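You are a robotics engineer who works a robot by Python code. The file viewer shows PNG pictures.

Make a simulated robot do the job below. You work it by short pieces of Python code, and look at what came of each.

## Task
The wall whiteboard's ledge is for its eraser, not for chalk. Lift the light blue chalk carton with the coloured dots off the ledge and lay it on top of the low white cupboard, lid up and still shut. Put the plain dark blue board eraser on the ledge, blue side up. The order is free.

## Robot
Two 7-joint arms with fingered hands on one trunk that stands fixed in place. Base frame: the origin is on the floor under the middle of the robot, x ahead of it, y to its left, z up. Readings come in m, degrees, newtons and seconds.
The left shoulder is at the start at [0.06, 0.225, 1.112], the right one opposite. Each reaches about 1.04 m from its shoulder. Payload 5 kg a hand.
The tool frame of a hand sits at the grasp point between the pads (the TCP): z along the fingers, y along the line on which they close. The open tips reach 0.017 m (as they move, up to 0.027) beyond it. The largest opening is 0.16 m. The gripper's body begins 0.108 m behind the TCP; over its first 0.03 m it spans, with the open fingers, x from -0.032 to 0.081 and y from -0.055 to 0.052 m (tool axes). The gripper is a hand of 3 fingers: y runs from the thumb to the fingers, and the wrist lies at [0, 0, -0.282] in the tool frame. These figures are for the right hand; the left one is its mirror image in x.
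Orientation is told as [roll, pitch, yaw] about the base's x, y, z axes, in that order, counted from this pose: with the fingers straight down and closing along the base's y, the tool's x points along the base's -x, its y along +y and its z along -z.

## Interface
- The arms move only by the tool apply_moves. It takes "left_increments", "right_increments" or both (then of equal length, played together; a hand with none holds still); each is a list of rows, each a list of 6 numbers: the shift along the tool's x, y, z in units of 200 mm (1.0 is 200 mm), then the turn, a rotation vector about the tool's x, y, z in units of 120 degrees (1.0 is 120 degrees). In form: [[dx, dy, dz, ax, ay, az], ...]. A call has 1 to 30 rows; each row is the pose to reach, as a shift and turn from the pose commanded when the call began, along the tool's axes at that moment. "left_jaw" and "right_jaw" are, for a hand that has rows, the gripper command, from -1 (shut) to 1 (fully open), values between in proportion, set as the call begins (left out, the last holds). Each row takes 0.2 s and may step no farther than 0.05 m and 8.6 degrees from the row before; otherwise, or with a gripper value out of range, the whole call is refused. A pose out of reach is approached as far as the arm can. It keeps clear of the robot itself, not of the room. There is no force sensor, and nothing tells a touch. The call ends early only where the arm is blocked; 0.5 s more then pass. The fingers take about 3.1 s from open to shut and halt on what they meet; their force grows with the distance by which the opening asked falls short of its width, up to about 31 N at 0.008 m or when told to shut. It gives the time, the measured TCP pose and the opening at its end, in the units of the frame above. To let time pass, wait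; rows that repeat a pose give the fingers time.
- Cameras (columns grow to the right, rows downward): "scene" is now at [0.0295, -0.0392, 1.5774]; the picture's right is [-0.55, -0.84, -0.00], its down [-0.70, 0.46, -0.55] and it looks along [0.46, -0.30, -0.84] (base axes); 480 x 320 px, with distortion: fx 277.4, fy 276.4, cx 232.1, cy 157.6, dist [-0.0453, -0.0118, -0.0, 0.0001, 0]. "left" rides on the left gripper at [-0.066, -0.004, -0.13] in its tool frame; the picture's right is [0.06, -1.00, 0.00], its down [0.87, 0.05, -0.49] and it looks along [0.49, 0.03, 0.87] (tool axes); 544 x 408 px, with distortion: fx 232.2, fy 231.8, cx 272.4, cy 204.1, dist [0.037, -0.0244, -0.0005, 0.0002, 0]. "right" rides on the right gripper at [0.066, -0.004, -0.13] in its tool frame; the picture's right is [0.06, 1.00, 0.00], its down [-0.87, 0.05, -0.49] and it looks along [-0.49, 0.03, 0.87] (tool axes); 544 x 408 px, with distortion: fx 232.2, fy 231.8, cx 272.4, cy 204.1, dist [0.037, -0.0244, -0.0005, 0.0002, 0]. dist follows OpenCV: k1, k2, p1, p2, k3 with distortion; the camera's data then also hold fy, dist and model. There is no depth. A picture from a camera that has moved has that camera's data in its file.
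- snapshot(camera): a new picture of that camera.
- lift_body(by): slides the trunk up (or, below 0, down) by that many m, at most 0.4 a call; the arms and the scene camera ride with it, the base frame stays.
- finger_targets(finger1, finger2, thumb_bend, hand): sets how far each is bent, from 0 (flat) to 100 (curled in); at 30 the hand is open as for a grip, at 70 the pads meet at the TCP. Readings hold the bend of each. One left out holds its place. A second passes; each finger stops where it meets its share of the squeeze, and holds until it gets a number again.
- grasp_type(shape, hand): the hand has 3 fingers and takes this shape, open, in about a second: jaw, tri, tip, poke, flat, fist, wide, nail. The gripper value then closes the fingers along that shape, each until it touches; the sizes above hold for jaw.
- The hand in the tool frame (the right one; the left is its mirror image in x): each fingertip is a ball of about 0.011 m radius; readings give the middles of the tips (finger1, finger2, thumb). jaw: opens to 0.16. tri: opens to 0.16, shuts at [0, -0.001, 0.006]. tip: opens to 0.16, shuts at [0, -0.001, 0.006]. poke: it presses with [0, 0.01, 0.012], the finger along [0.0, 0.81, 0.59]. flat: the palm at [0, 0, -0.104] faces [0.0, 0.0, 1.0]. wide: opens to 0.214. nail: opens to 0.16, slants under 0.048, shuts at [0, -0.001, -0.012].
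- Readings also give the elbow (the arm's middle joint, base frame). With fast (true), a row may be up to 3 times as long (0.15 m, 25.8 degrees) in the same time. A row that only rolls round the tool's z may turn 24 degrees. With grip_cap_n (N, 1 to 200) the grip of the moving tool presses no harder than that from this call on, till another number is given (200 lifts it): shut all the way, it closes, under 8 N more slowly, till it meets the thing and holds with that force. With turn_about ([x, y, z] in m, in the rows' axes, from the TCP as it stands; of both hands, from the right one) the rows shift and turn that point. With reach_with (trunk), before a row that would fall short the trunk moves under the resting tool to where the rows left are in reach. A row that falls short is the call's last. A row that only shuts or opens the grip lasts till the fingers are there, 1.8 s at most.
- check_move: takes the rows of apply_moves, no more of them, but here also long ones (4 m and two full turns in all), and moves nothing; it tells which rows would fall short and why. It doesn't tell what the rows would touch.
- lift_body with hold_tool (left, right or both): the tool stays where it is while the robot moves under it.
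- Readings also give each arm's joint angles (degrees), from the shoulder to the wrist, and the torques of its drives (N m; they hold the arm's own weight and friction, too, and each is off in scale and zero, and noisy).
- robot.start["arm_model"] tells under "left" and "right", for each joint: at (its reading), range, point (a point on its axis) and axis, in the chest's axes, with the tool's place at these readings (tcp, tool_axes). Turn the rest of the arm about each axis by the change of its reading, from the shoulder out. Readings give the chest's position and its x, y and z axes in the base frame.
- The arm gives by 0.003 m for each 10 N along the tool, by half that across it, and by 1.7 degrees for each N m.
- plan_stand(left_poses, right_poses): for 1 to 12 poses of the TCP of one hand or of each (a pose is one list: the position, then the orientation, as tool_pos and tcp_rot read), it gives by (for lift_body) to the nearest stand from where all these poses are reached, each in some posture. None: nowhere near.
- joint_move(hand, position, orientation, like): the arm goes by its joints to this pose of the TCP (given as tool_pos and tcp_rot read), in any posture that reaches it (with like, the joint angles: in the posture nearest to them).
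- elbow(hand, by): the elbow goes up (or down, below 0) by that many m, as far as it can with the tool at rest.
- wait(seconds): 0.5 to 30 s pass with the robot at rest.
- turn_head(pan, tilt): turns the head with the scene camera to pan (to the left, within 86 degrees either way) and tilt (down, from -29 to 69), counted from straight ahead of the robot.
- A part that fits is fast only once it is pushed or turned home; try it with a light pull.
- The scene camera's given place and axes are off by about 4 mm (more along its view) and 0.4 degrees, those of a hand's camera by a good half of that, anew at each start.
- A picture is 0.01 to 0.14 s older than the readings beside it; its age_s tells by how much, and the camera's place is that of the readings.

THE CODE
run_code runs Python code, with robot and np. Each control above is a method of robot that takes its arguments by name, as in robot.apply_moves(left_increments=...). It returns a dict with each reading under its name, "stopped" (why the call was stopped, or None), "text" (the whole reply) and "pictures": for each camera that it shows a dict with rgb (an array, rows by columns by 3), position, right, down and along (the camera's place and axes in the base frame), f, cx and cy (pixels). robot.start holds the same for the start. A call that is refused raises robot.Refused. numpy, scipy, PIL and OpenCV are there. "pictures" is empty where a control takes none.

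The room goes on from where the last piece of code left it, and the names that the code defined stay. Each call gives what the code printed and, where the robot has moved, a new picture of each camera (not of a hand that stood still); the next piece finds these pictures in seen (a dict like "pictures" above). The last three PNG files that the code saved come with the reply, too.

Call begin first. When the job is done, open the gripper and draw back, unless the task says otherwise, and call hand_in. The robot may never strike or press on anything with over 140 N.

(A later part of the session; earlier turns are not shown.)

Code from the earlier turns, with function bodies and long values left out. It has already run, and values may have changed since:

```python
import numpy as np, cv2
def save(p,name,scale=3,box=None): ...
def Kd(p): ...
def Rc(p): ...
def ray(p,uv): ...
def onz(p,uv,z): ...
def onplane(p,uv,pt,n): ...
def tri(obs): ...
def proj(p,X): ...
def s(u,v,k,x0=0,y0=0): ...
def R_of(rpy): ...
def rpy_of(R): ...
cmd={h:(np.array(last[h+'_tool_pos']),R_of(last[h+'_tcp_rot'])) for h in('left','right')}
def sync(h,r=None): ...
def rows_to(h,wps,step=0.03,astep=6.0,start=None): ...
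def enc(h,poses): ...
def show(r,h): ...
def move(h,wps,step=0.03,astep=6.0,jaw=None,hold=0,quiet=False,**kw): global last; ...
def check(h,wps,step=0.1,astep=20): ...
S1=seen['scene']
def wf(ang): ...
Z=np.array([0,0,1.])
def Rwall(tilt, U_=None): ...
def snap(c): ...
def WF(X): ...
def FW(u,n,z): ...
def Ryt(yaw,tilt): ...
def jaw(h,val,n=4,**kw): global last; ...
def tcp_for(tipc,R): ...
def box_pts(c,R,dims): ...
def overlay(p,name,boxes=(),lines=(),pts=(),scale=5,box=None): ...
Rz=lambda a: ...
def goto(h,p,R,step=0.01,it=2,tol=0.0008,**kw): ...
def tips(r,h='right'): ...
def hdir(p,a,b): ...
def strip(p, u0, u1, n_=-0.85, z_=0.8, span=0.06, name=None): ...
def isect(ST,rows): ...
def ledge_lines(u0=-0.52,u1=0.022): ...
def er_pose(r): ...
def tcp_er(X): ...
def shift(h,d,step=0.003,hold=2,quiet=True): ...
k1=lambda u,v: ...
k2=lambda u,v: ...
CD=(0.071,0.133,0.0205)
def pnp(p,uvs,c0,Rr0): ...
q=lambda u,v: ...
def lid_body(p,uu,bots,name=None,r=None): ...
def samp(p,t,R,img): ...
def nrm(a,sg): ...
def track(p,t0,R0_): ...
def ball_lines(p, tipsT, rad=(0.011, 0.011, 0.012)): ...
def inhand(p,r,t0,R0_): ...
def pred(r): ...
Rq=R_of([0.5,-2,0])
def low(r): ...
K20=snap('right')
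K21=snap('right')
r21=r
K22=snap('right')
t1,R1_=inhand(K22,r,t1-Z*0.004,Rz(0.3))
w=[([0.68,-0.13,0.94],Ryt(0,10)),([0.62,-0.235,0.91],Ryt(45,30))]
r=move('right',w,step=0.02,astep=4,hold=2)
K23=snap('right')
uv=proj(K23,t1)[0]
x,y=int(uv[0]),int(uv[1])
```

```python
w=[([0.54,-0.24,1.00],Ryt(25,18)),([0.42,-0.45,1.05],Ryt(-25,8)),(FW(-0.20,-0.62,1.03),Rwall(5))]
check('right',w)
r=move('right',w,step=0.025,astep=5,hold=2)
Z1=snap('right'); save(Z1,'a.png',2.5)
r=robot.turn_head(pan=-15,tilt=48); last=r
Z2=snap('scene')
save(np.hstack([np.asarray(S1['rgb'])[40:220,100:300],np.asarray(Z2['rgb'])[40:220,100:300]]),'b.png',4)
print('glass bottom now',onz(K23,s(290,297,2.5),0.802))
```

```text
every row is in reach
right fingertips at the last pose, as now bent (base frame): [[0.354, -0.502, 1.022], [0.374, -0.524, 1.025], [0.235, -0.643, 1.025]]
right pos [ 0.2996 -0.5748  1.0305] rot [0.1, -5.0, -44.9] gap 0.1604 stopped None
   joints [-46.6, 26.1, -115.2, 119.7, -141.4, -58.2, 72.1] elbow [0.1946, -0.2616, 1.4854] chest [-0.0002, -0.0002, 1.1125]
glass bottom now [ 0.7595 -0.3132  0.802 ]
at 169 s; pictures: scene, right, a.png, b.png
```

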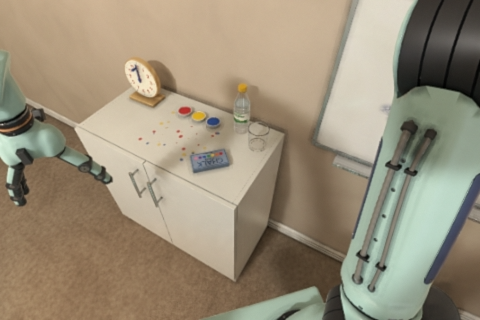

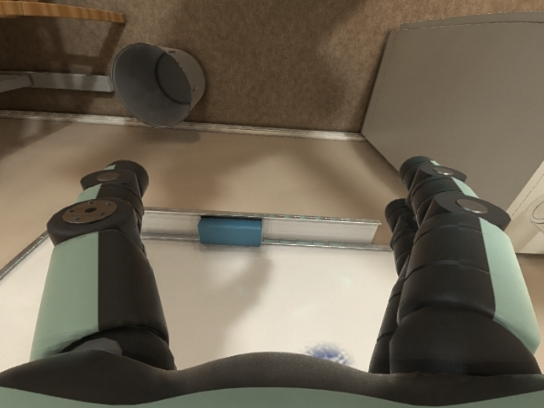

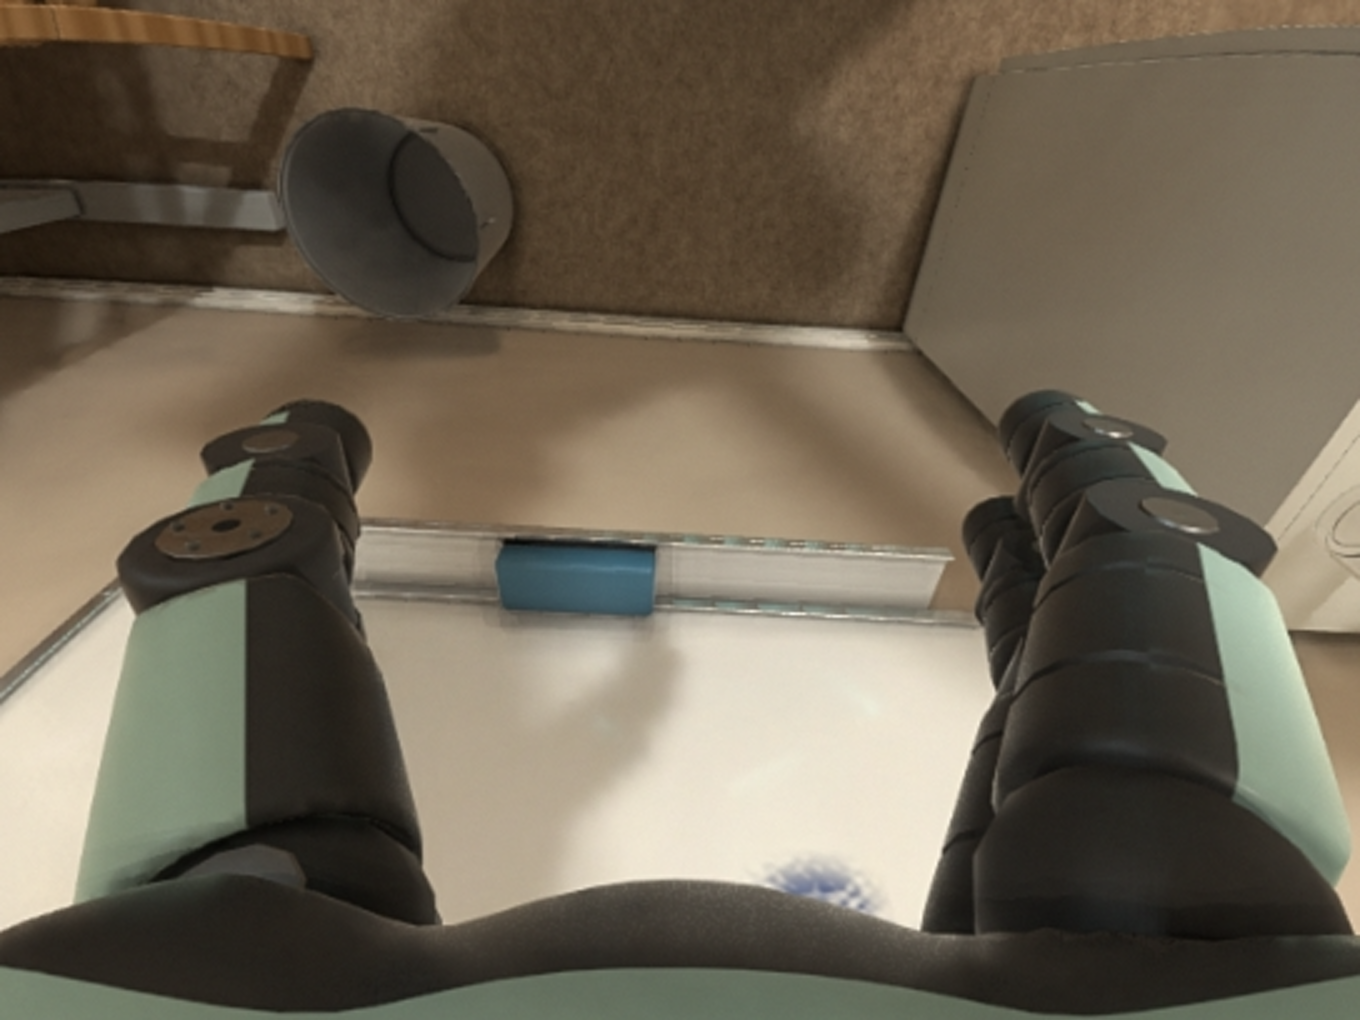

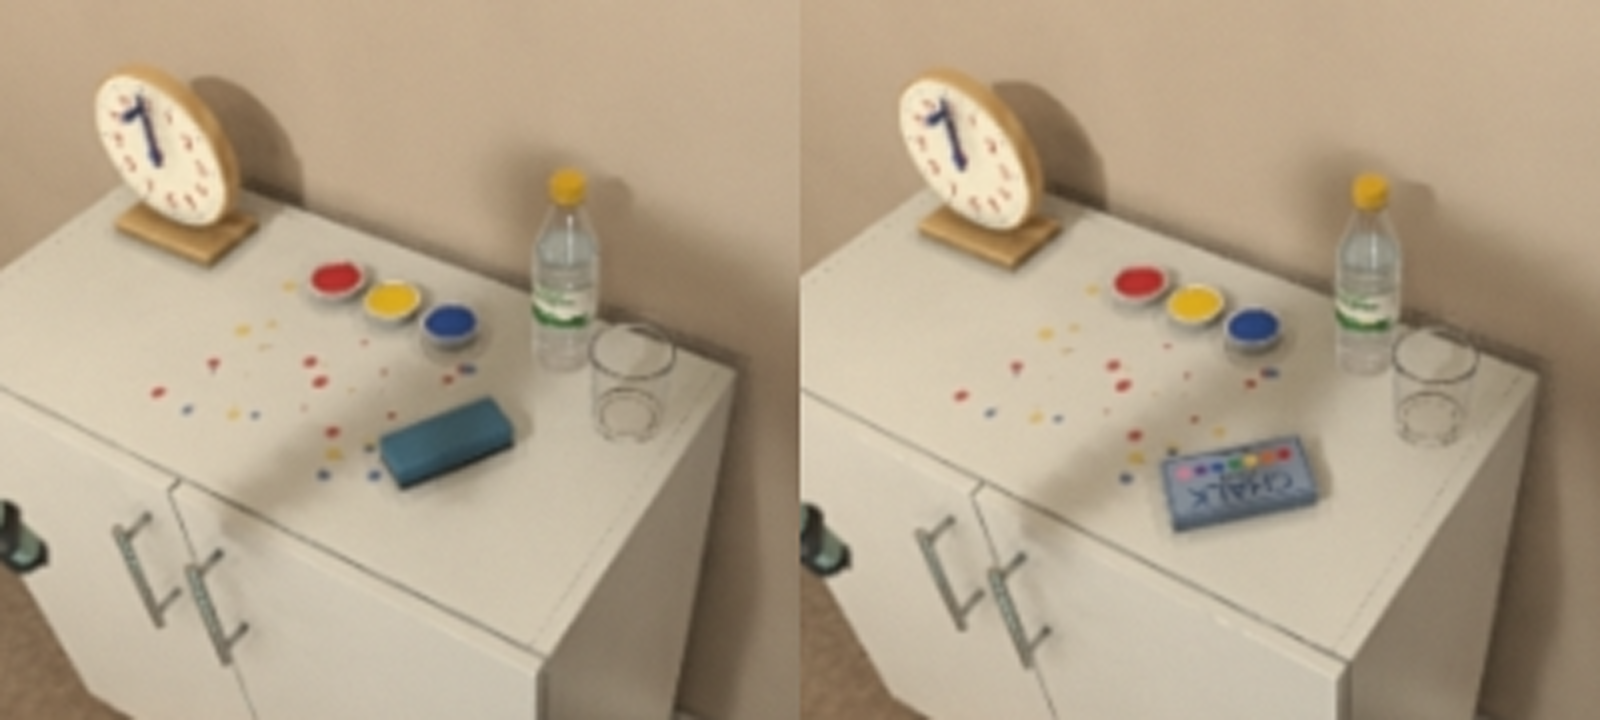

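Request:
hand_in()

```text
Handed in.
```

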